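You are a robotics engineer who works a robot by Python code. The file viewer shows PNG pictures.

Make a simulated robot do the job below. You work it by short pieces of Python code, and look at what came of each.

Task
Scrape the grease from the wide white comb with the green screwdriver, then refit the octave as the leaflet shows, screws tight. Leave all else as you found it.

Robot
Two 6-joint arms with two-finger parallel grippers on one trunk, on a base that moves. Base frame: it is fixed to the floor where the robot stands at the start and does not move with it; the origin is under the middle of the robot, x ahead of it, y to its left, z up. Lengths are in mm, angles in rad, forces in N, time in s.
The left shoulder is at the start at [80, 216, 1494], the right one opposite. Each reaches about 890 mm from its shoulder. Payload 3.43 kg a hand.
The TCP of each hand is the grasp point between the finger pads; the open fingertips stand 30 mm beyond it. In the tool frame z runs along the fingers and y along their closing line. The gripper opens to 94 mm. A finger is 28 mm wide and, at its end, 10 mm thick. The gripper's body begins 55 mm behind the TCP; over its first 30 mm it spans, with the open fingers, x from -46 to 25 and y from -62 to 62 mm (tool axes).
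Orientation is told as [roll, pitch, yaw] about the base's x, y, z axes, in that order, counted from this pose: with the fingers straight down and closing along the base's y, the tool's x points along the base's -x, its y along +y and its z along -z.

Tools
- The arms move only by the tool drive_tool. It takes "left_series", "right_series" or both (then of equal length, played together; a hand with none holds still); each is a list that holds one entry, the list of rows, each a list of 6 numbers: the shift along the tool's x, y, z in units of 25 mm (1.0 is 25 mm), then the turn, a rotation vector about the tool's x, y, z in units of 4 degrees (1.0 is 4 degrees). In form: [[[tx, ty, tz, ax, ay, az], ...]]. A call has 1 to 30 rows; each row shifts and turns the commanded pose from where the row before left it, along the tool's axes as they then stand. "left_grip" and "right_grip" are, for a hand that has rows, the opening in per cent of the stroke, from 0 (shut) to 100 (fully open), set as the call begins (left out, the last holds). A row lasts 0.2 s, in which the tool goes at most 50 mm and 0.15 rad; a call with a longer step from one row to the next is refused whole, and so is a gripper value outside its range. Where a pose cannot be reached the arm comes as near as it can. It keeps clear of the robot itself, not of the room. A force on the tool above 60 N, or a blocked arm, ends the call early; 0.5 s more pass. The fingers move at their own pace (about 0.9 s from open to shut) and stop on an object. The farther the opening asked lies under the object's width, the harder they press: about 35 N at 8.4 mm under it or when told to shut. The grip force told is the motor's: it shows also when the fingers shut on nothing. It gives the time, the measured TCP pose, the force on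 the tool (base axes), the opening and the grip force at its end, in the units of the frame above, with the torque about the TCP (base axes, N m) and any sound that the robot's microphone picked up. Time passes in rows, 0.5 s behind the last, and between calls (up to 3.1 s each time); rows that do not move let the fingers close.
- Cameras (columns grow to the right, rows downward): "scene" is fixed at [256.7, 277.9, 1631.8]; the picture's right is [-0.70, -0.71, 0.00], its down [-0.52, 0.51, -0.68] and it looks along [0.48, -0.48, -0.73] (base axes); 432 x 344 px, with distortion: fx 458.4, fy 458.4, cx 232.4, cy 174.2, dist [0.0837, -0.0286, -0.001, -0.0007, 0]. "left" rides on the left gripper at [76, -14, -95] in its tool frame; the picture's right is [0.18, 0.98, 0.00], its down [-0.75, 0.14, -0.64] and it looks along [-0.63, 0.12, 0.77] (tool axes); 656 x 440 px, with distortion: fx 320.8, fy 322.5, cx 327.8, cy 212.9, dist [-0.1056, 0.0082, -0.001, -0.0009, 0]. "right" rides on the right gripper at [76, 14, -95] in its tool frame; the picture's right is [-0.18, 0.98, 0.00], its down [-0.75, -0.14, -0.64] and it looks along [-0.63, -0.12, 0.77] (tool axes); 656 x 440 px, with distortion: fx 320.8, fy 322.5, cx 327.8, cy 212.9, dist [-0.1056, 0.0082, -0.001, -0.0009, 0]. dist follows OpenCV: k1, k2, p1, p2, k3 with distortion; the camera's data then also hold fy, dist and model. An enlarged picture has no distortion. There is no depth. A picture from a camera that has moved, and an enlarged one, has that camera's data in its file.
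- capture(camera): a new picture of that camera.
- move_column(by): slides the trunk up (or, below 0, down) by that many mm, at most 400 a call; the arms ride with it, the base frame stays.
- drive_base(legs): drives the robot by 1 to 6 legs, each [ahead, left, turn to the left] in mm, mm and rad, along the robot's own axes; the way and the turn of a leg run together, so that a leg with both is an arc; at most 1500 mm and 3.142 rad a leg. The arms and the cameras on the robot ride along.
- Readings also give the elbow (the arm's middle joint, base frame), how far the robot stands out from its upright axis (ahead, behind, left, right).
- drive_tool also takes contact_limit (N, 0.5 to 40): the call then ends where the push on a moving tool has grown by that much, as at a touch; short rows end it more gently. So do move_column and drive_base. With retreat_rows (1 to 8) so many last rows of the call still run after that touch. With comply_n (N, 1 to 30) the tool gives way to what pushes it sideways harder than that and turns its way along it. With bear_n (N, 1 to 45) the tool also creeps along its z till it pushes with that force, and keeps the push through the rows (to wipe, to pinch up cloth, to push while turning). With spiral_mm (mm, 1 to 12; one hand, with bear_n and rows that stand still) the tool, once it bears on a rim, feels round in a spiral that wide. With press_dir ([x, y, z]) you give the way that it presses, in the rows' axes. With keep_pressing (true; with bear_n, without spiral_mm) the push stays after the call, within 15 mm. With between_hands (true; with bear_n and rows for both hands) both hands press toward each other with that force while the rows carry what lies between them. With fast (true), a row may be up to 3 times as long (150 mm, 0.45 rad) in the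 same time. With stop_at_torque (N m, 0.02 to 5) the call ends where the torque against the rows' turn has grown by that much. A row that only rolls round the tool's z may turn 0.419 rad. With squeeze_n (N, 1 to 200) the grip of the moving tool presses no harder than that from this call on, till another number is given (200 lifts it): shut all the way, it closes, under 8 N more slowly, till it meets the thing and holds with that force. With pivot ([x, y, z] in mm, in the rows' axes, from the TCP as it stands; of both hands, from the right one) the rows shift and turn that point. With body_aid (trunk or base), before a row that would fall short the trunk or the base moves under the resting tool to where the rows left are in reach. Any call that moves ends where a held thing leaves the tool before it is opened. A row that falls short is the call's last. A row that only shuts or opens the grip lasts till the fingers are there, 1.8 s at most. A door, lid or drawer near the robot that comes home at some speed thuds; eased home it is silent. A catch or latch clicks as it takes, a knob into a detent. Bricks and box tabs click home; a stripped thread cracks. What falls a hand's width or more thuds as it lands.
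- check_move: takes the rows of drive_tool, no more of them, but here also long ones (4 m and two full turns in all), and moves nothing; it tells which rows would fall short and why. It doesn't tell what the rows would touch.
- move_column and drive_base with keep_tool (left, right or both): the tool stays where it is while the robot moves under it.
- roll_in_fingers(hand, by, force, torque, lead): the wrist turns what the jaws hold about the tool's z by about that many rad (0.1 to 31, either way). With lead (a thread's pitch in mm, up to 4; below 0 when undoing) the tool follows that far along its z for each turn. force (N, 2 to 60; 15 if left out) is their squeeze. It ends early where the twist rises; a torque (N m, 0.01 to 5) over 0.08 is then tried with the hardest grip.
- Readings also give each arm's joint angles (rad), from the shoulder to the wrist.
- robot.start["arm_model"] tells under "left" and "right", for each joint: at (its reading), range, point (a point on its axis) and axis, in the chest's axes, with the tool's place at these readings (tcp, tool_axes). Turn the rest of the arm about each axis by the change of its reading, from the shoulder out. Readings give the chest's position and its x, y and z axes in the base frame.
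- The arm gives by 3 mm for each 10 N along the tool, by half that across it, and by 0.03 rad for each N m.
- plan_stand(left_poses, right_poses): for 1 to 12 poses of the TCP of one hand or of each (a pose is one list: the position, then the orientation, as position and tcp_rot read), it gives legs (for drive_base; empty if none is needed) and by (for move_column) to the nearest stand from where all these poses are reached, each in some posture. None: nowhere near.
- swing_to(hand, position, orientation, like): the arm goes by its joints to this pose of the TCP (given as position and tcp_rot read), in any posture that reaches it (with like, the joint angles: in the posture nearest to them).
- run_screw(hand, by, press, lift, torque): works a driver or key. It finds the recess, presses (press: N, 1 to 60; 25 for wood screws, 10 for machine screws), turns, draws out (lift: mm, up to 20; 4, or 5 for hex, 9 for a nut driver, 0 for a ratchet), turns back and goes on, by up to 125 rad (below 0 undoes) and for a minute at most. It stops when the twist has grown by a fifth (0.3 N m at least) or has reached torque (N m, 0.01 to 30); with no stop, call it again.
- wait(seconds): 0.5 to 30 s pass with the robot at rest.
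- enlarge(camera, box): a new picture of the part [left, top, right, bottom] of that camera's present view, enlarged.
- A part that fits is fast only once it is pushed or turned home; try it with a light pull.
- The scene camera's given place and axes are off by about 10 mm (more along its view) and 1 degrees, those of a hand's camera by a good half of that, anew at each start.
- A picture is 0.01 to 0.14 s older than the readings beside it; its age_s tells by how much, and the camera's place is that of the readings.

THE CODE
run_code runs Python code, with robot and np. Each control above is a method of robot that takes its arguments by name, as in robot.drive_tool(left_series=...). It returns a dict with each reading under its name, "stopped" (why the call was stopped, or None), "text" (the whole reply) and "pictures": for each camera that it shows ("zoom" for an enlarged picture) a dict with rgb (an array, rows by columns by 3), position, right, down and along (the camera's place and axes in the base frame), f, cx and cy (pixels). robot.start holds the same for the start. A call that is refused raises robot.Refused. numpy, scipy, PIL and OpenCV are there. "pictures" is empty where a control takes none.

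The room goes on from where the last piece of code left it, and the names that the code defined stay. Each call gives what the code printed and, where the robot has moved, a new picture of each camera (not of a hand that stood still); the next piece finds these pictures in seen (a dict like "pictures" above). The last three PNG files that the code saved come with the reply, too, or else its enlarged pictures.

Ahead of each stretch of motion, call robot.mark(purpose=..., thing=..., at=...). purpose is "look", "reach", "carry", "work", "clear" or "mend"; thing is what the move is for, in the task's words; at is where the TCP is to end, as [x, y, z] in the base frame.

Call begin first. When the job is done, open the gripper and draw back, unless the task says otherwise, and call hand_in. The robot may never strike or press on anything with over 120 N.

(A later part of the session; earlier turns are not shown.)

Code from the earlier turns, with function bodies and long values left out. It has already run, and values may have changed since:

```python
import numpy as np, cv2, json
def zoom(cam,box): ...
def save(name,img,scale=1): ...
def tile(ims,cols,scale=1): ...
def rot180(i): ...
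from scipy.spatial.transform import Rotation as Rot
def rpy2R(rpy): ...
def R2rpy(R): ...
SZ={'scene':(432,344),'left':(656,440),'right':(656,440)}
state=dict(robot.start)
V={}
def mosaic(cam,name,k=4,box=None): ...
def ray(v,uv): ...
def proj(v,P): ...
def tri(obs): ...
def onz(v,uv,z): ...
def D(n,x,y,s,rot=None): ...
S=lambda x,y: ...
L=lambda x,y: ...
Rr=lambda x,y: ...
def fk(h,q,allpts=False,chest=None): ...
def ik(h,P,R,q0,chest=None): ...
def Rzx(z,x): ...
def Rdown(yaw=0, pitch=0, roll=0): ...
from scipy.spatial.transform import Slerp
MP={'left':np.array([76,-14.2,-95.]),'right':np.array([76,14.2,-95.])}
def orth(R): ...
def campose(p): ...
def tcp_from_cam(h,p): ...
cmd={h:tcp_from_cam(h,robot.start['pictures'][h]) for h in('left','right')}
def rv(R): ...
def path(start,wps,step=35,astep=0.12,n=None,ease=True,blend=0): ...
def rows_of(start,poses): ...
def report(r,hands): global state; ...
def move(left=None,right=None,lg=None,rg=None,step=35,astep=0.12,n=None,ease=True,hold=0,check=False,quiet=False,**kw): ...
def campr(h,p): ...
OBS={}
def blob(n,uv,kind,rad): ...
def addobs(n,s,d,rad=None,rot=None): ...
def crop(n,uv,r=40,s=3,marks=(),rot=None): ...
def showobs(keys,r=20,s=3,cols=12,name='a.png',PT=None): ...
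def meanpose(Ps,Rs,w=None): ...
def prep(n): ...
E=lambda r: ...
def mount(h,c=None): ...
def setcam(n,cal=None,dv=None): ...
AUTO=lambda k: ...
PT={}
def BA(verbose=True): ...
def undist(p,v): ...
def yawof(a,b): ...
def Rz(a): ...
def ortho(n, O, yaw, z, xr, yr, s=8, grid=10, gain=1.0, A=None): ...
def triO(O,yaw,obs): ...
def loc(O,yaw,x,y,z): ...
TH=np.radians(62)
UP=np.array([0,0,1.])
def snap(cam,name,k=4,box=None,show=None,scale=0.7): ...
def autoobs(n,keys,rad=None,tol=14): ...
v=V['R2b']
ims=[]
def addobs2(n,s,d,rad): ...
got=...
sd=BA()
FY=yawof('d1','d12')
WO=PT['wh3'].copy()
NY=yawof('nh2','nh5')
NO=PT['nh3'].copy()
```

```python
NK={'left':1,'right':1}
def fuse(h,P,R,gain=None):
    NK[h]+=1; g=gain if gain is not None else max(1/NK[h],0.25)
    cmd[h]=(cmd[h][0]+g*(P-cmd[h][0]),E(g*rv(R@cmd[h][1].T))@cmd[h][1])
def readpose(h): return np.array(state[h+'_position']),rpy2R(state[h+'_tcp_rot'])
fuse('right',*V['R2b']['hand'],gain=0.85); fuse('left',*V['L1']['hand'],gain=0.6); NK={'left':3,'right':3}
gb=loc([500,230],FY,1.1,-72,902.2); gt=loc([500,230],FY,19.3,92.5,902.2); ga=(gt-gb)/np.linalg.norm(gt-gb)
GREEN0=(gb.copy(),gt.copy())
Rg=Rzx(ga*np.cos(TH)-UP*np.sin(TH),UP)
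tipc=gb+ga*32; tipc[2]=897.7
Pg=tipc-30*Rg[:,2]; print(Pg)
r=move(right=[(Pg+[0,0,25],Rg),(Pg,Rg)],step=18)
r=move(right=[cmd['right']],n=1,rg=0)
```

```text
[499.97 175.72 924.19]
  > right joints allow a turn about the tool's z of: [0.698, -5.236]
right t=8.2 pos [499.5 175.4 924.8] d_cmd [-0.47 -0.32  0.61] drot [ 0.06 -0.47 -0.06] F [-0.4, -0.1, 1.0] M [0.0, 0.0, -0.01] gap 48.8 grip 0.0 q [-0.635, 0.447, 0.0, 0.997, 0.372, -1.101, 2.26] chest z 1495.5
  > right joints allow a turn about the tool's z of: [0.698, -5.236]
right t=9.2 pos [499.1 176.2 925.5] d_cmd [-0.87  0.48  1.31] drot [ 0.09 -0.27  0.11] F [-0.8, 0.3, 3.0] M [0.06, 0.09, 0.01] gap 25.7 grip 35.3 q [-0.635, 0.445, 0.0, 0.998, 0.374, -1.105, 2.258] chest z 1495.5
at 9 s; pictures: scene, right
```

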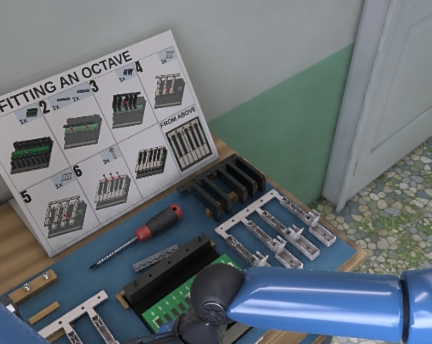

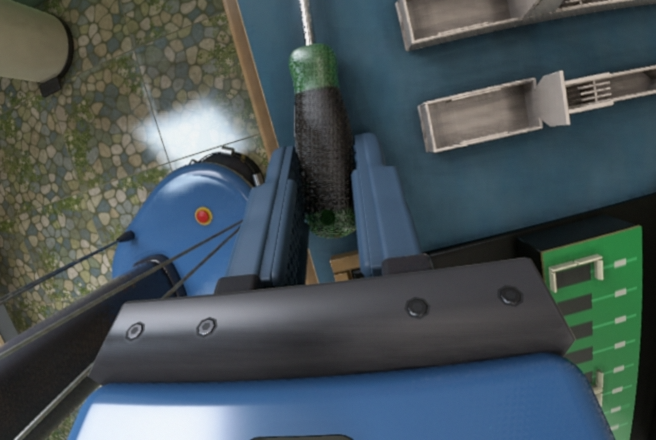

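```python
v=snap('right','R3',4,[230,0,420,260])
gtip=gt.copy(); gtip[2]=899.5
TIP=Rg.T@(gtip-Pg); print('tip in tool',TIP)
SH=Rg.T@((gtip-gb)/np.linalg.norm(gtip-gb)); print('shaft',SH,np.degrees(np.arctan2(SH[0],SH[2])))
Rs=Rdown(FY,np.degrees(np.arctan2(SH[0],SH[2])))
KY=[70.7,23.57,-23.57,-70.7]
def tip_pose(x,y,z,R=None):
    R=Rs if R is None else R
    return (loc(WO,FY,x,y,z)-R@TIP,R)
def slerp(Ra,Rb,t): return Slerp([0,1],Rot.from_matrix([Ra,Rb]))(t).as_matrix()
end=tip_pose(-141,KY[0],925)
Rm=slerp(Rg,Rs,0.45); Rm2=slerp(Rg,Rs,0.9)
wp=[(Pg+[0,0,70],Rg),(np.array([545,130,990])-Rm@TIP,Rm),(np.array([535,-60,975])-Rm2@TIP,Rm2),tip_pose(-141,KY[0],955),end]
move(right=wp,check=True)
q=state['right_joint angles']
for p,R in path(cmd['right'],wp)[::2]:
    q,e=ik('right',p,R,q); print(p,'tip',p+R@TIP,q,round(e,1),'cam',p+R@MP['right'])
```

```text
right cam-cmd [-1.16 -0.7   0.18] [ 0.07 -0.17 -0.02] | read-cmd [-0.87  0.48  1.31] [ 0.09 -0.27  0.11] | fk-cmd [-1.11  0.29  2.21] [ 0.06 -0.18  0.13]
tip in tool [118.72   0.    91.09]
shaft [0.88 0.   0.48] 61.06536929488061
23 rows: every row is in reach
[499.97 175.72 936.19] tip [524.56 321.25 911.51] [-0.63  0.44  0.    1.04  0.37 -1.14  2.27] 0.0 cam [ 517.72  195.54 1055.75]
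[500.44 174.64 994.92] tip [524.5  320.16 969.68] [-0.63  0.42  0.    1.26  0.34 -1.33  2.34] 0.0 cam [ 517.69  195.06 1114.45]
[ 516.4   138.21 1019.53] tip [524.01 280.84 974.93] [-0.61  0.42  0.    1.37  0.21 -1.48  2.18] 0.0 cam [ 515.58  177.16 1135.66]
[ 532.36  101.78 1044.14] tip [526.62 236.48 979.23] [-0.58  0.41  0.    1.47  0.08 -1.59  1.98] 0.0 cam [ 511.75  155.71 1152.17]
[ 548.32   65.35 1068.75] tip [533.07 187.51 983.69] [-0.56  0.4   0.    1.56 -0.05 -1.65  1.76] 0.0 cam [ 507.3   129.89 1164.44]
[ 564.28   28.92 1093.37] tip [543.88 134.62 989.42] [-0.53  0.38  0.    1.65 -0.17 -1.67  1.53] 0.0 cam [ 503.35   99.11 1173.14]
[ 557.18    3.01 1101.69] tip [536.26  89.23 981.19] [-0.54  0.3   0.    1.77 -0.29 -1.64  1.33] 0.0 cam [ 477.93   73.58 1162.87]
[ 547.95  -21.92 1108.51] tip [531.2   42.88 974.68] [-0.55  0.2   0.    1.88 -0.39 -1.56  1.14] 0.0 cam [ 452.99   43.74 1149.43]
[ 538.72  -46.86 1115.34] tip [530.57  -4.24 972.13] [-0.54  0.1   0.    1.98 -0.47 -1.43  0.95] 0.0 cam [ 431.52    8.87 1135.44]
[ 529.49  -71.8  1122.16] tip [533.92 -50.9  974.06] [-0.52 -0.02  0.    2.07 -0.51 -1.27  0.76] 0.0 cam [ 414.19  -30.46 1122.05]
[ 511.17  -88.03 1105.5 ] tip [531.46 -87.2  957.25] [-0.5  -0.16  0.    2.09 -0.57 -1.03  0.65] 0.0 cam [ 392.36  -64.78 1086.89]
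[ 508.85  -89.62 1072.97] tip [531.09 -90.89 925.  ] [-0.5  -0.19  0.    2.   -0.62 -0.92  0.7 ] 0.0 cam [ 389.95  -68.59 1052.42]
at 9 s; pictures: scene, 193_zoom.png, 194_zoom.png, 195_zoom.png
```

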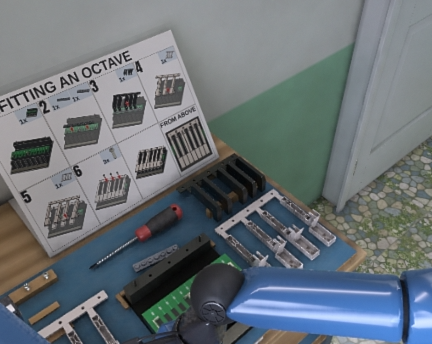

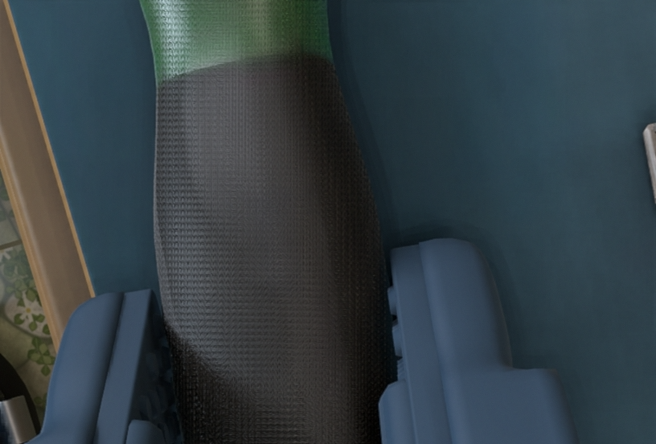

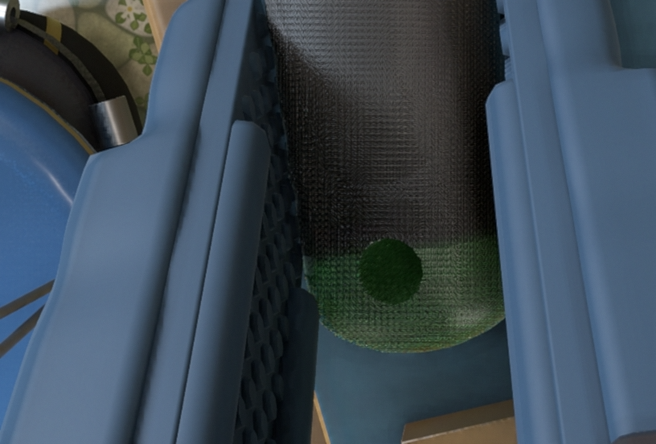

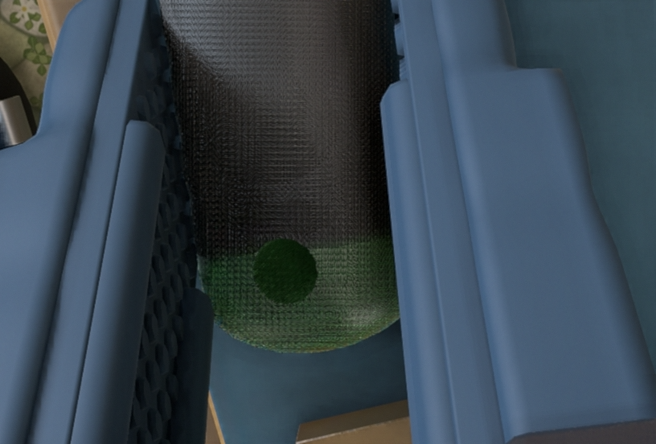

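```python
robot.mark(purpose='carry',thing='green screwdriver to the wide white comb',at=[float(x) for x in end[0]])
r=move(right=wp)
def rawpix(cam,P):
    # raw-picture pixel of a world point (calibrated)
    if cam=='scene': v=V['S1']
    else:
        mp,mr=mount(cam); Ph,Rh=cmd[cam]; v=dict(position=Ph+Rh@mp,R=Rh@mr)
    q=(np.array(P)-v['position'])@v['R']; p=robot.start['pictures'][cam]
    K=np.array([[p['f'],0,p['cx']],[0,p['fy'],p['cy']],[0,0,1]])
    return cv2.projectPoints(q[None].astype(float),np.zeros(3),np.zeros(3),K,np.array(p['dist']))[0].ravel()
def boxat(cam,P,k=6,m=1.0):
    W,H=SZ[cam]; pts=np.array([rawpix(cam,p) for p in np.atleast_2d(P)]); lo,hi=pts.min(0),pts.max(0); c=(lo+hi)/2
    w=max(W/k*m,hi[0]-lo[0]+W/k*0.4); h=max(H/k*m,hi[1]-lo[1]+H/k*0.4); w=min(w,W); h=min(h,H)
    x=np.clip(c[0]-w/2,0,W-w); y=np.clip(c[1]-h/2,0,H-h); return [x,y,x+w-1e-3,y+h-1e-3]
def tipw(): return cmd['right'][0]+cmd['right'][1]@TIP
v=snap('scene','S2',6,boxat('scene',[tipw(),tipw()+[0,0,70],loc(WO,FY,-160,-70,892)]))
def overlay(n,pts,name,scale=1,col=(255,0,0),lines=()):
    im=cv2.resize(V[n]['rgb'],None,fx=scale,fy=scale,interpolation=cv2.INTER_CUBIC)
    for p in pts:
        u=(proj(V[n],p)+.5)*scale-.5; cv2.drawMarker(im,(int(round(u[0])),int(round(u[1]))),col,cv2.MARKER_CROSS,9,1)
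    for a,b in lines:
        u=(proj(V[n],np.array([a,b]))+.5)*scale-.5; cv2.line(im,tuple(int(round(x)) for x in u[0]),tuple(int(round(x)) for x in u[1]),(0,255,0),1,cv2.LINE_AA)
    if V[n]['cam']!='scene': im=rot180(im)
    if name: save(name,im)
    return im
overlay('S2',[tipw(),tipw()+[0,0,40],tipw()+[0,0,78]],'a.png',2);
```

```text
> right joints allow a turn about the tool's z of: [2.269, -3.665]
right t=14.3 pos [ 507.7  -89.3 1073. ] d_cmd [-1.15  0.32  0.03] drot [ 0.19 -0.08 -0.1 ] F [-0.6, 0.2, -0.8] M [-0.02, 0.01, -0.04] gap 25.6 grip 34.6 q [-0.499, -0.194, 0.0, 2.005, -0.621, -0.918, 0.705] chest z 1495.4
at 14 s; pictures: scene, right, a.png
```

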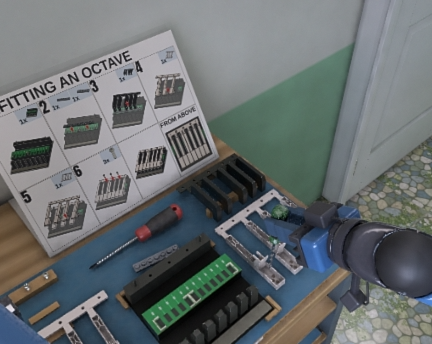

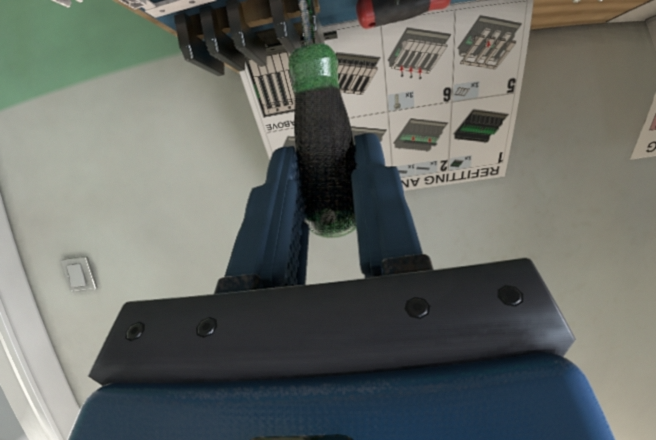

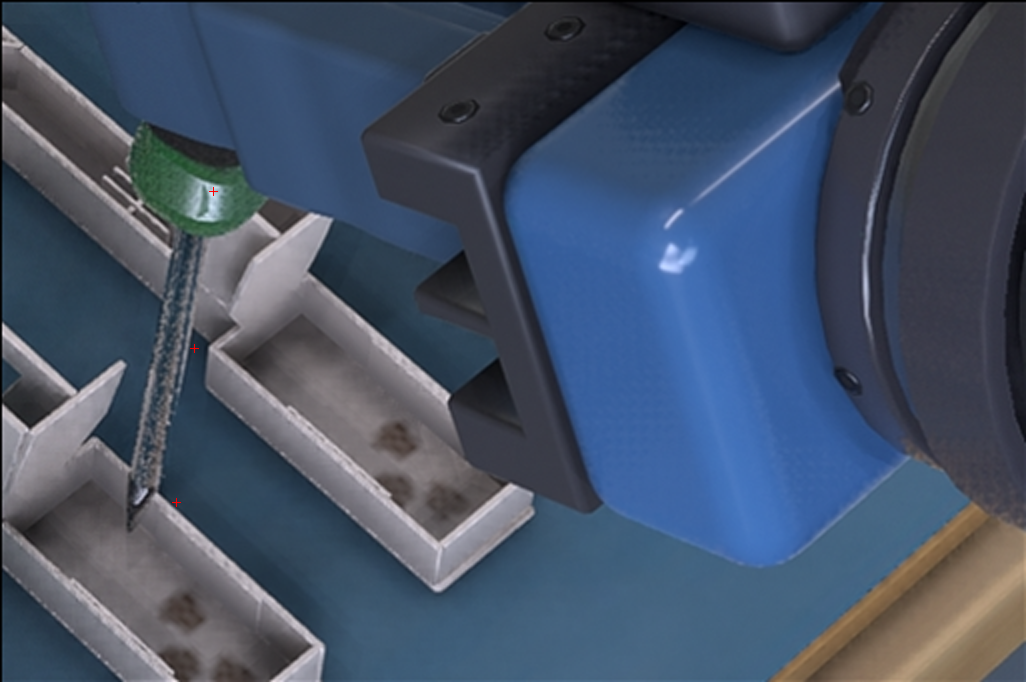

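```python
v=snap('right','R4',5,[250,0,380,250]); 
save('a.png',overlay('R4',[tipw()+[0,0,z] for z in (60,70,78,90,110,130,150,165)],None,1))
u=proj(V['S2'],tipw()); save('b.png',crop('S2',u+[-18,-5],40,10))
```

```text
right cam-cmd [-0.52 -0.17 -2.06] [ 0.24 -0.17 -0.04] | read-cmd [-1.15  0.32  0.03] [ 0.19 -0.08 -0.1 ] | fk-cmd [0.38 0.22 0.66] [ 0.16 -0.08 -0.09]
at 14 s; pictures: a.png, b.png
```

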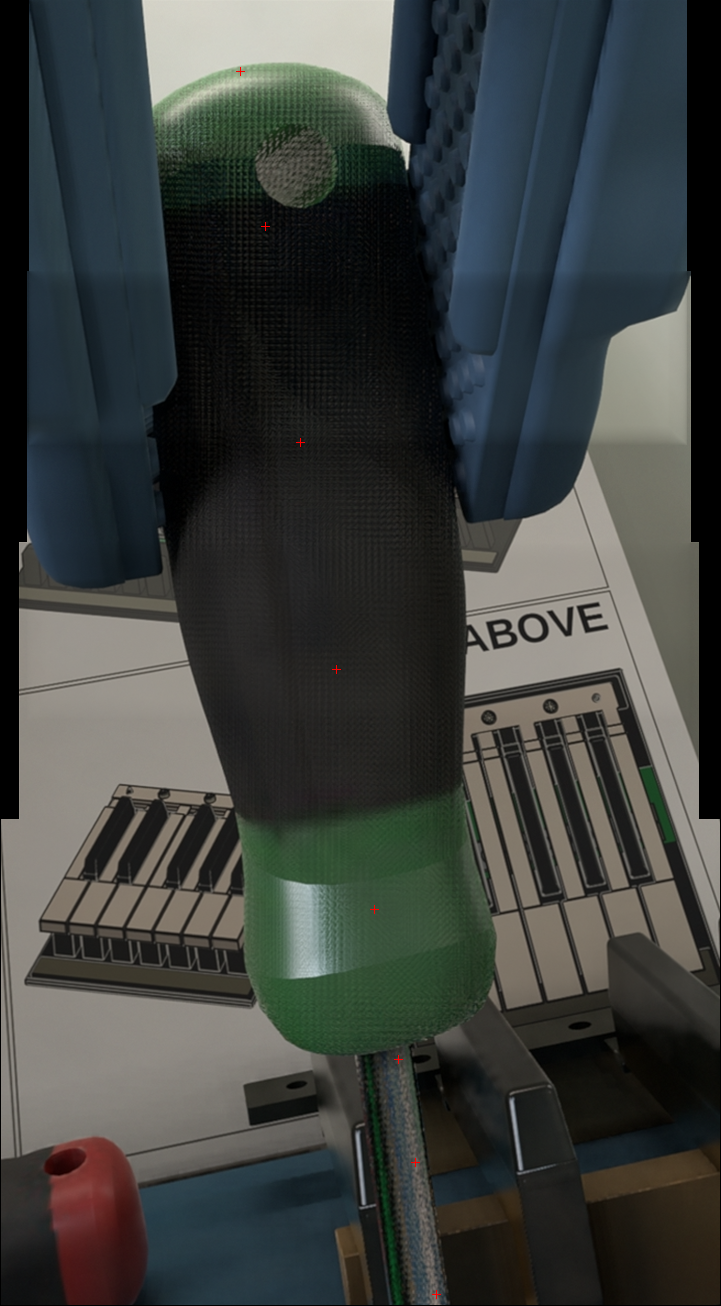

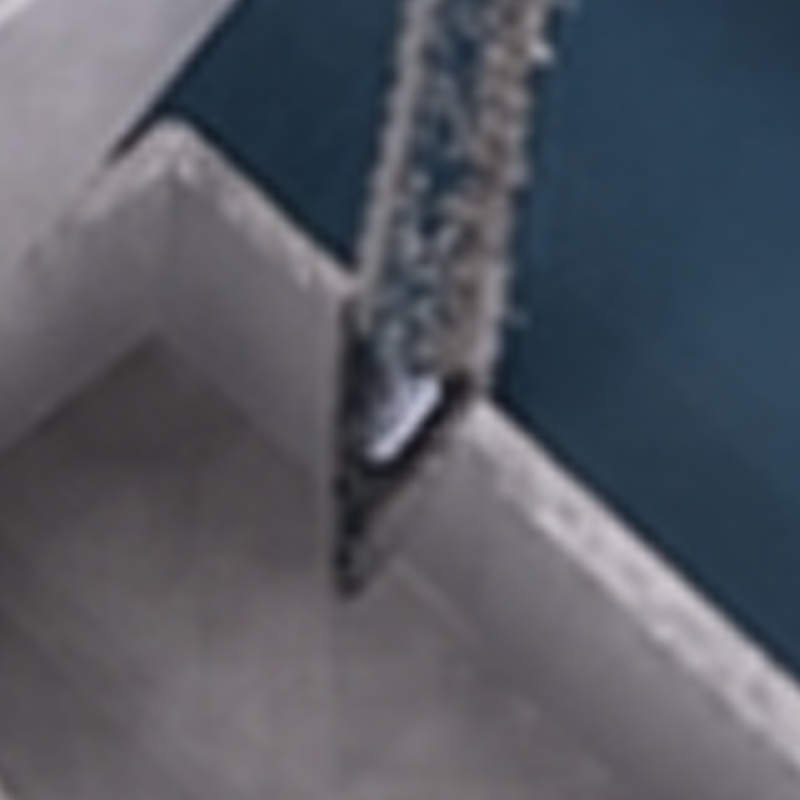

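```python
def plane(n,uvs):
    ds=np.array([ray(V[n],uv)[1] for uv in uvs]); nrm=np.linalg.svd(ds)[2][-1]; print('plane fit',(ds@nrm*V[n]['f']).round(1)); return nrm,nrm@V[n]['position']
def isect(p1,p2,near):
    d=np.cross(p1[0],p2[0]); d/=np.linalg.norm(d); P=np.linalg.solve(np.array([p1[0],p2[0],d]),[p1[1],p2[1],d@near]); return P,d
def closest(P,d,o,r):
    t=np.linalg.lstsq(np.array([d,-r]).T,o-P,rcond=None)[0]; return P+t[0]*d,np.linalg.norm(P+t[0]*d-o-t[1]*r)
hp=meanpose([V['R4']['hand0'][0],cmd['right'][0]],[V['R4']['hand0'][1],cmd['right'][1]]); V['R4']['hand']=hp; setcam('R4')
p1=plane('R4',[D('R4',x,y,1)[1] for x,y in [(384,1060),(411,1300),(353,810),(371,960),(279,160)]])
tipuv=u+[-19.3,10.9]
p2=plane('S2',[D('S2',x,y,2)[1] for x,y in [(188,240),(166,362),(146,480),(197,180)]]+[tipuv])
P,d=isect(p1,p2,tipw()); d*=-np.sign(d[2])
T,e=closest(P,d,*ray(V['S2'],tipuv)); print(T,e,d,T-tipw())
TIP2=hp[1].T@(T-hp[0]); SH2=hp[1].T@d; print(TIP2,SH2,TIP,SH, 'grip point',TIP2-SH2*135)
```

```text
plane fit [ 0.9  0.2 -0.9 -0.4  0.3]
plane fit [-0.4 -0.  -0.3  0.3  0.3]
[534.39 -86.57 920.14] 0.09636140443499211 [ 0.01  0.04 -1.  ] [ 3.3   4.32 -4.86]
[120.96   4.21  96.11] [0.87 0.04 0.49] [118.72   0.    91.09] [0.88 0.   0.48] grip point [ 3.56 -1.23 29.69]
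at 14 s; pictures: none, as the robot has not moved
```

```python
TIP=TIP2.copy(); SH=SH2.copy(); cmd['right']=hp
dz=Rs@SH; ax=np.cross(dz,[0,0,-1.]); Rs=E(ax/np.linalg.norm(ax)*np.arcsin(np.linalg.norm(ax)))@Rs; print(Rs@SH)
robot.mark(purpose='work',thing='scrape the grease from the wide white comb',at=[float(x) for x in tip_pose(-159,KY[0]+3.8,891.5)[0]])
r=move(right=[tip_pose(-136,KY[0]+3.8,908),tip_pose(-136,KY[0]+3.8,894)],step=10)
def tiploc():
    P,R=readpose('right'); T=P+R@TIP; return Rz(-FY)@(T-[WO[0],WO[1],0])
print(tiploc())
r=move(right=[cmd['right']],n=6,bear_n=4,press_dir=[float(x) for x in SH]); print(tiploc())
v=snap('scene','S3',6,boxat('scene',[loc(WO,FY,-145,KY[0],892)]))
save('a.png',ortho('S3',WO,FY,891.5,(-170,-110),(50,90),s=14,grid=5))
```

```text
[ 0.  0. -1.]
  > right joints allow a turn about the tool's z of: [2.269, -3.665]
right t=15.7 pos [ 512.   -84.4 1049.1] d_cmd [-0.37 -0.32  2.45] drot [-0.2  -0.21 -0.03] F [-0.7, -0.1, 3.3] M [-0.11, -0.01, -0.01] gap 25.6 grip 35.2 q [-0.522, -0.171, 0.0, 1.915, -0.684, -0.899, 0.745] chest z 1494.9
[-135.77   73.64  896.55]
  > right joints allow a turn about the tool's z of: [2.269, -3.665]
right t=17.0 pos [ 511.7  -84.3 1049. ] d_cmd [-0.67 -0.22  2.35] drot [-0.17 -0.26  0.02] F [-0.2, -0.7, 2.8] M [-0.02, -0.09, 0.0] gap 25.6 grip 35.2 q [-0.522, -0.171, 0.0, 1.915, -0.689, -0.895, 0.75] chest z 1494.9
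[-135.93   73.83  896.47]
at 17 s; pictures: scene, right, a.png
```

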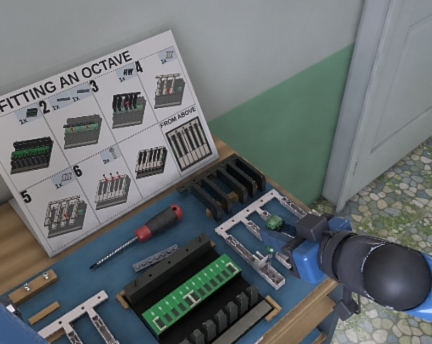

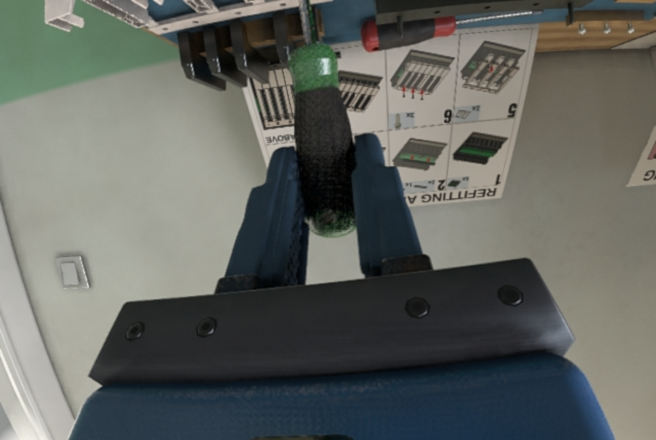

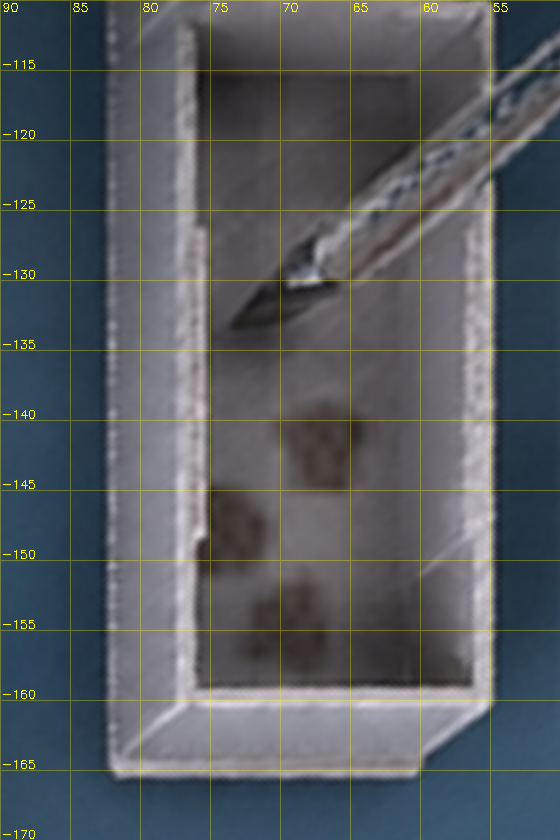

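```python
def shift(h,dl,yaw=None):
    return (cmd[h][0]+Rz(FY if yaw is None else yaw)@np.array(dl,float),cmd[h][1])
PD=[float(x) for x in SH]
r=move(right=[shift('right',[-23,0,0])],n=8,hold=1,bear_n=4,press_dir=PD); print(tiploc())
v=snap('scene','S4',6,boxat('scene',[loc(WO,FY,-145,KY[0],892)]))
save('a.png',np.hstack([ortho(n,WO,FY,891.5,(-170,-110),(50,90),s=14,grid=5) for n in('S3','S4')]))
```

```text
> right joints allow a turn about the tool's z of: [2.094, -3.665]
right t=19.0 pos [ 491.1  -82.3 1047.3] d_cmd [1.7  0.46 0.65] drot [-0.05 -1.06  0.17] F [0.8, 0.0, 4.2] M [-0.03, -0.44, 0.01] gap 25.7 grip 34.7 q [-0.565, -0.225, 0.0, 1.955, -0.737, -0.904, 0.81] chest z 1494.5
[-154.5    75.17  895.12]
at 19 s; pictures: scene, right, a.png
```

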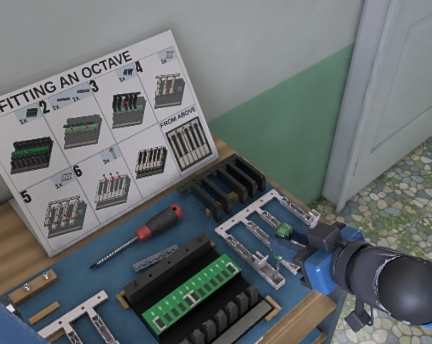

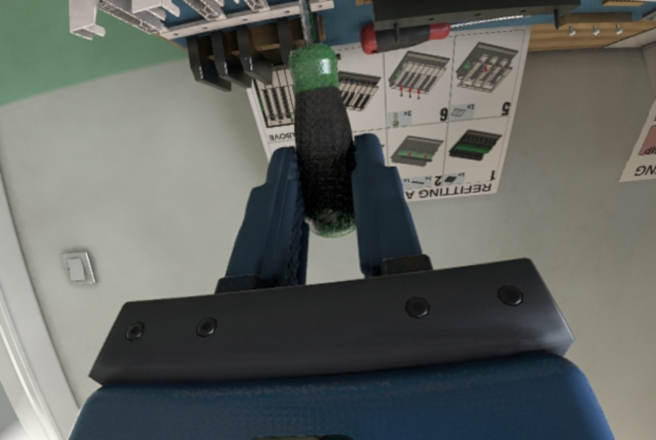

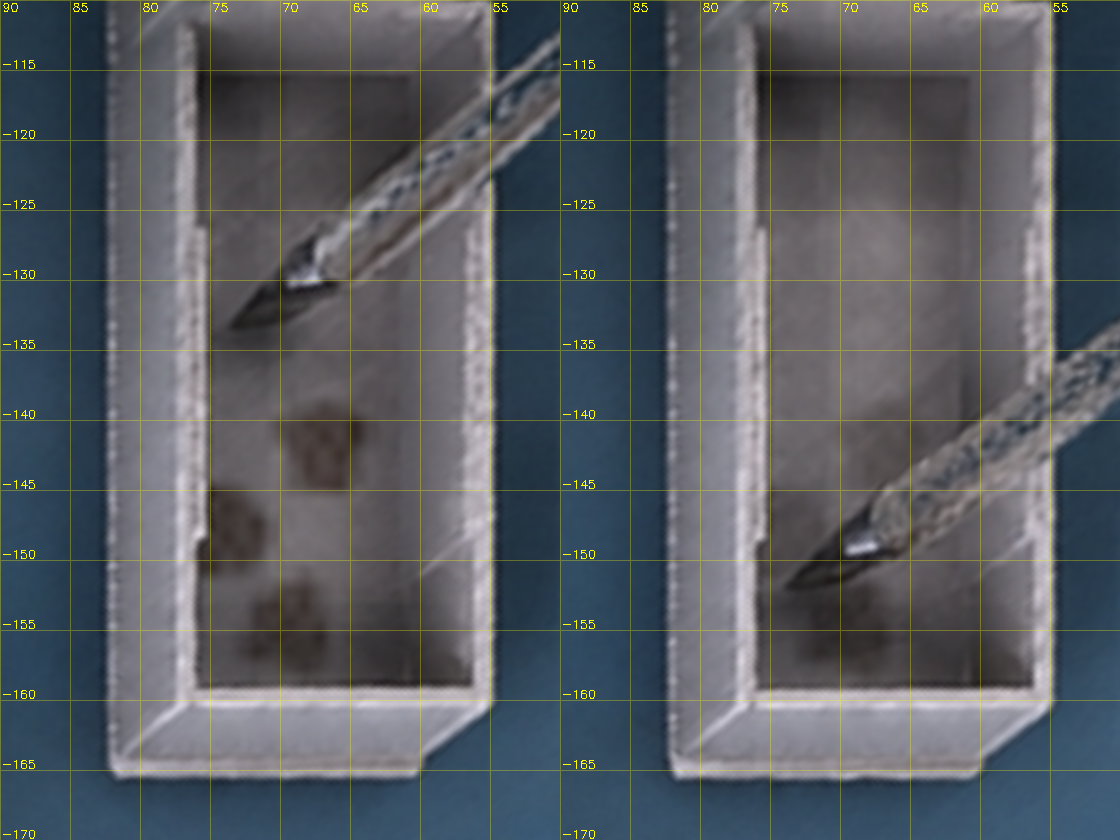

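```python
P,R=readpose('right'); Ttrue=loc(WO,FY,-151.7,71.3,891.5)
TIPa=R.T@(Ttrue-P); print(TIPa,TIP)
# first touch gave: model (-135.85,73.7,896.5) vs seen (-133.3,71.2,891.5); second: model (-154.5,75.2,895.1) vs seen (-151.7,71.3,891.5)
TIP=TIP+Rs.T@(Rz(FY)@np.array([2.65,-3.2,-4.3])); print(TIP)
def cmdloc(): return Rz(-FY)@(tipw()-[WO[0],WO[1],0])
print(cmdloc())
def strokes(pts,force=4,step=4.0,**kw):
    z=cmdloc()[2]
    return move(right=[tip_pose(x,y,z) for x,y in pts],step=step,ease=False,hold=1,bear_n=force,press_dir=PD,**kw)
c=KY[0]
r=strokes([(-162,c-0.9),(-159,c-3.3),(-133,c-3.3),(-137,c+3.6),(-158,c+3.6),(-162,c+1),(-159,c-0.9),(-131,c-0.9)],step=4.5); print(tiploc(),cmdloc())
v=snap('scene','S5',6,boxat('scene',[loc(WO,FY,-145,KY[0],892)]))
save('a.png',np.hstack([ortho(n,WO,FY,891.5,(-170,-110),(50,90),s=14,grid=5) for n in('S3','S5')]))
```

```text
[122.95   0.48 100.36] [120.96   4.21  96.11]
[123.51   1.19 100.6 ]
[-156.35   71.3   889.7 ]
  > right joints allow a turn about the tool's z of: [2.269, -3.665]
right t=24.0 pos [ 514.7  -85.9 1046.4] d_cmd [ 0.07 -0.19 -0.25] drot [-0.01  0.2  -0.08] F [-1.0, 0.9, 2.9] M [0.0, 0.22, 0.02] gap 24.8 grip 35.7 q [-0.51, -0.168, 0.0, 1.911, -0.668, -0.895, 0.735] chest z 1494.5
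[-131.46   69.52  889.36] [-131.    69.8  889.7]
at 24 s; pictures: scene, right, a.png
```

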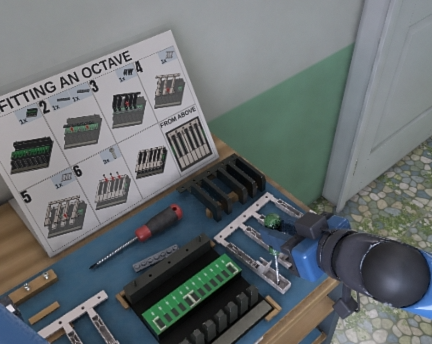

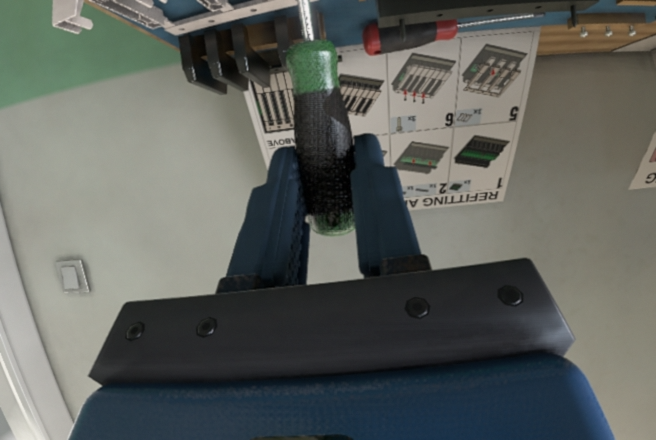

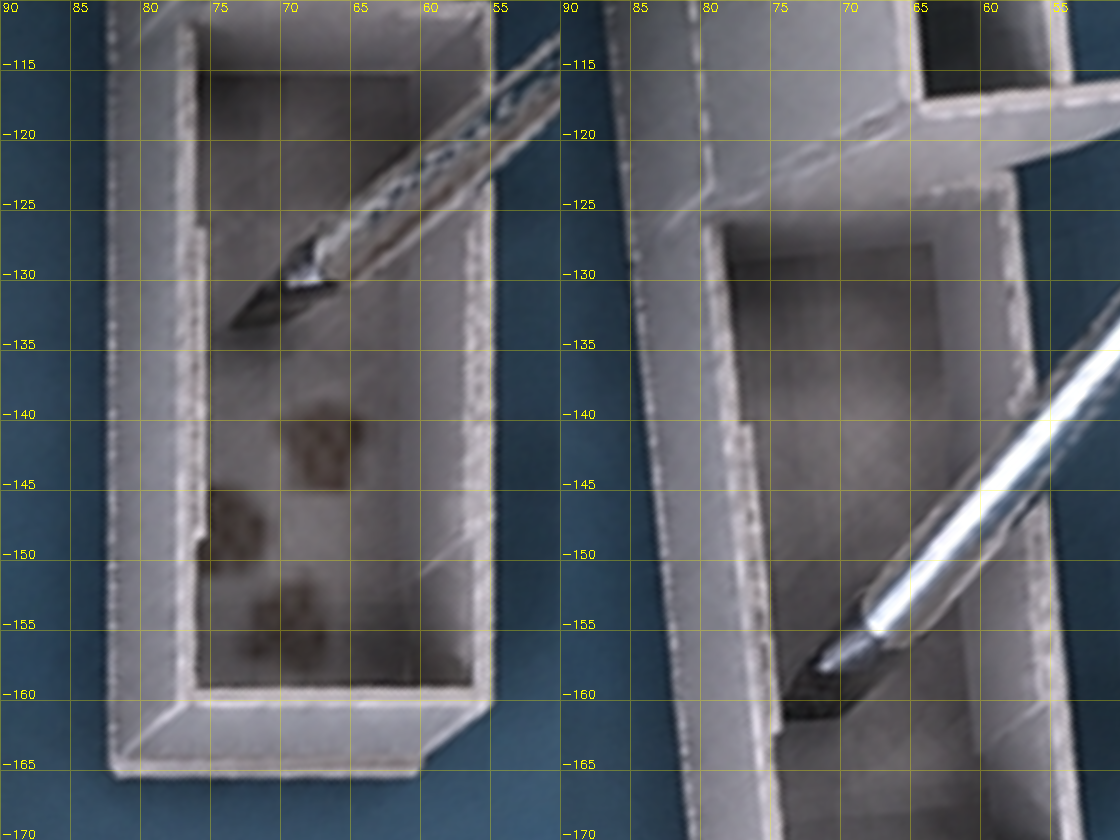

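```python
v=snap('scene','S6',6,[200,170,345,320]); save('a.png',v['rgb'],1.3)
save('b.png',ortho('S6',WO,FY,897.6,(-195,25),(-110,100),s=6))
v=snap('right','R5',5,[250,0,380,250]); save('c.png',np.hstack([rot180(V['R4']['rgb']),rot180(v['rgb'])]))
```

```text
right cam-cmd [-0.29  0.05  0.38] [-0.1   0.3  -0.03] | read-cmd [ 0.07 -0.19 -0.25] [-0.01  0.2  -0.08] | fk-cmd [ 0.64 -0.93  0.97] [ 0.11  0.25 -0.09]
at 24 s; pictures: a.png, b.png, c.png
```

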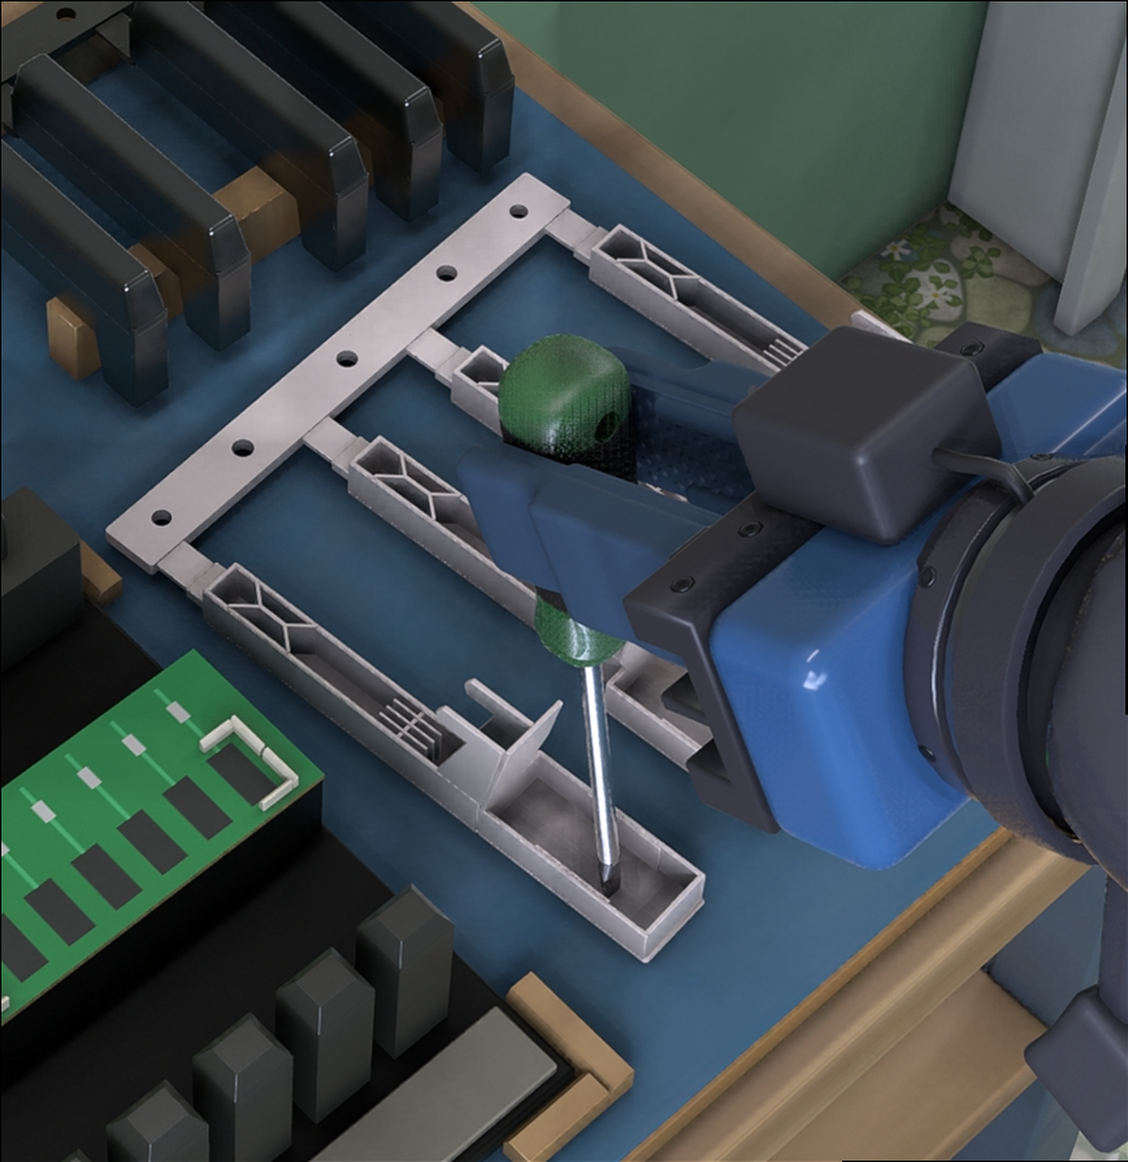

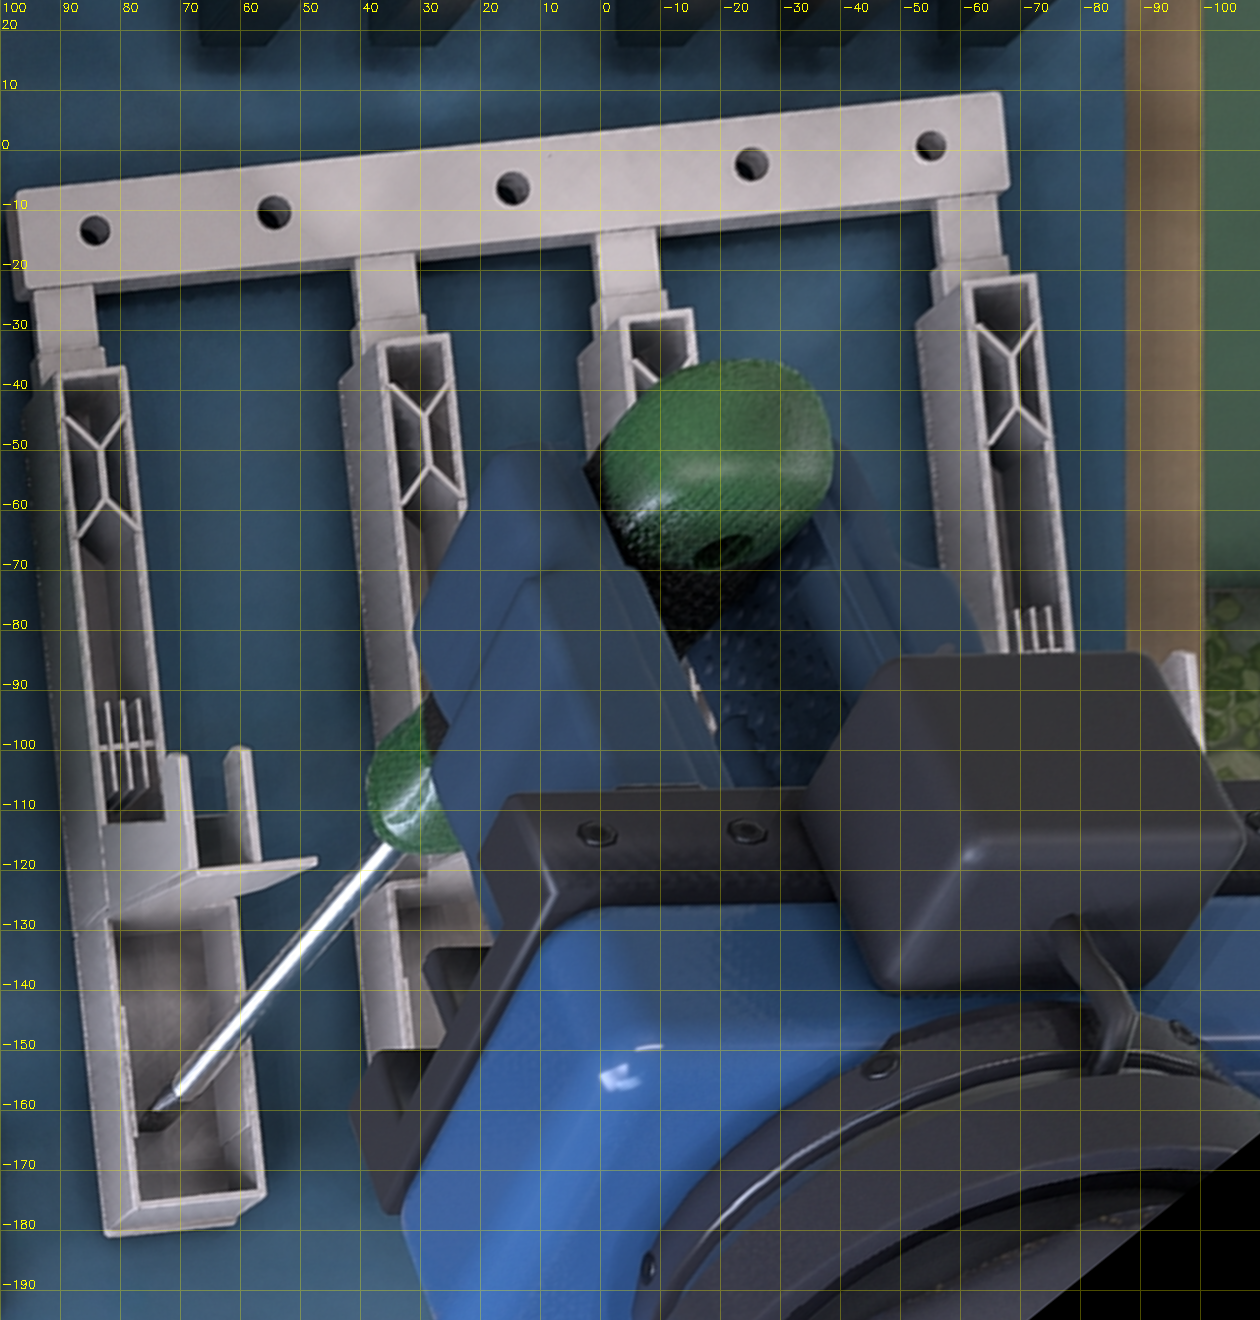

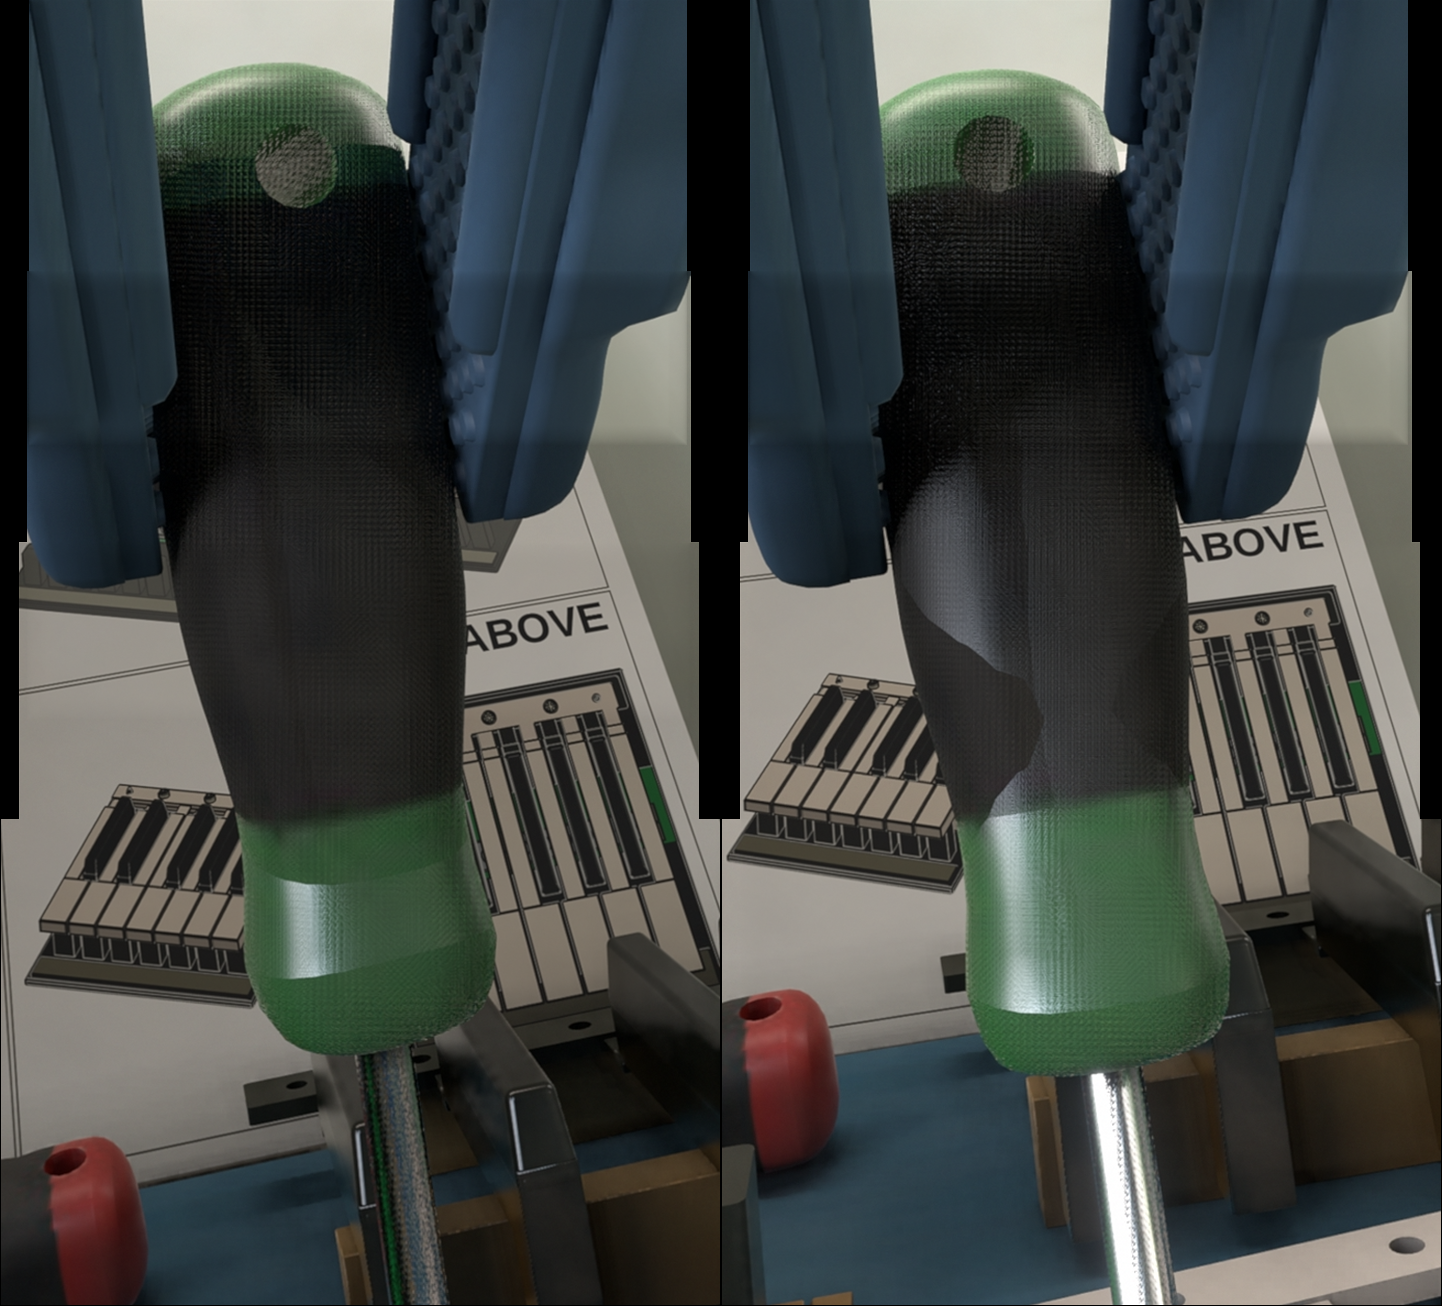

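```python
def combfit(n,guess,z,ys=(70,40,0,-40,-70),rad=None):
    O,yaw=guess; pts=[];yy=[]
    for y in ys:
        p=loc(O,yaw,0,y,z); uv=proj(V[n],p); dist=(p-V[n]['position'])@V[n]['R'][:,2]; r=rad or int(np.clip(V[n]['f']/dist*4.8,12,60))
        u=blob(n,uv,'whole',r); u=blob(n,u,'whole',r)
        if np.linalg.norm(u-uv)>0: pts.append(onz(n,u,z)); yy.append(y)
    pts=np.array(pts); A=np.c_[np.ones(len(yy)),yy]; c=np.linalg.lstsq(A,pts,rcond=None)[0]
    print('fit',yy,'scale',np.linalg.norm(c[1]).round(4),'res',np.abs(A@c-pts).max().round(2))
    return c[0],np.degrees(np.arctan2(-c[1][0],c[1][1]))
Ttrue=loc(WO,FY,-161.2,72.6,891.5)
WO0=WO.copy()
WO,WY=combfit('S6',(loc(WO,FY,-6.3,14.6,897.6),FY+5.8),897.6); print(WO,WY)
hp=V['R5']['hand0']; TIPold=TIP.copy(); TIP=hp[1].T@(Ttrue-hp[0]); print(TIPold,TIP)
cmd['right']=(hp[0]+[0,0,-1.0],cmd['right'][1])
Rs=Rz(WY-FY)@Rs
def tip_pose(x,y,z,R=None):
    R=Rs if R is None else R
    return (loc(WO,WY,x,y,z)-R@TIP,R)
def cmdloc(): return Rz(-WY)@(tipw()-[WO[0],WO[1],0])
def tiploc():
    P,R=readpose('right'); return Rz(-WY)@(P+R@TIP-[WO[0],WO[1],0])
print(cmdloc())
PD=[float(x) for x in Rs.T@[0,0,-1.]]
a=cmdloc()
r=move(right=[tip_pose(a[0],a[1],895),tip_pose(-135,KY[0]-2,895),tip_pose(-135,KY[0]-2,892.5)],step=6); print(tiploc())
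v=snap('scene','S7',6,boxat('scene',[loc(WO,WY,-145,KY[0],892)]))
im=ortho('S7',WO,WY,891.5,(-170,-110),(50,90),s=14,grid=5)
save('a.png',np.hstack([im,np.clip((ortho('S7',WO,WY,891.5,(-170,-110),(50,90),s=14,grid=0).astype(float)-60)*3,0,255).astype(np.uint8)]))
```

```text
fit [70, 40, 0, -40, -70] scale 0.9998 res 0.03
[ 662.29 -154.58  897.6 ] 2.511823984126998
[123.51   1.19 100.6 ] [136.4    4.18  74.07]
[-147.51   73.41  890.48]
  > right joints allow a turn about the tool's z of: [2.443, -3.491]
right t=25.7 pos [ 528.5  -90.8 1048.4] d_cmd [ 1.49 -1.14  0.67] drot [-0.07 -0.21  0.23] F [0.4, -0.9, -0.6] M [0.0, 0.01, 0.03] gap 24.8 grip 35.4 q [-0.424, -0.166, 0.0, 1.909, -0.501, -0.785, 0.525] chest z 1494.4
[-132.99   67.28  893.16]
at 26 s; pictures: scene, right, a.png
```

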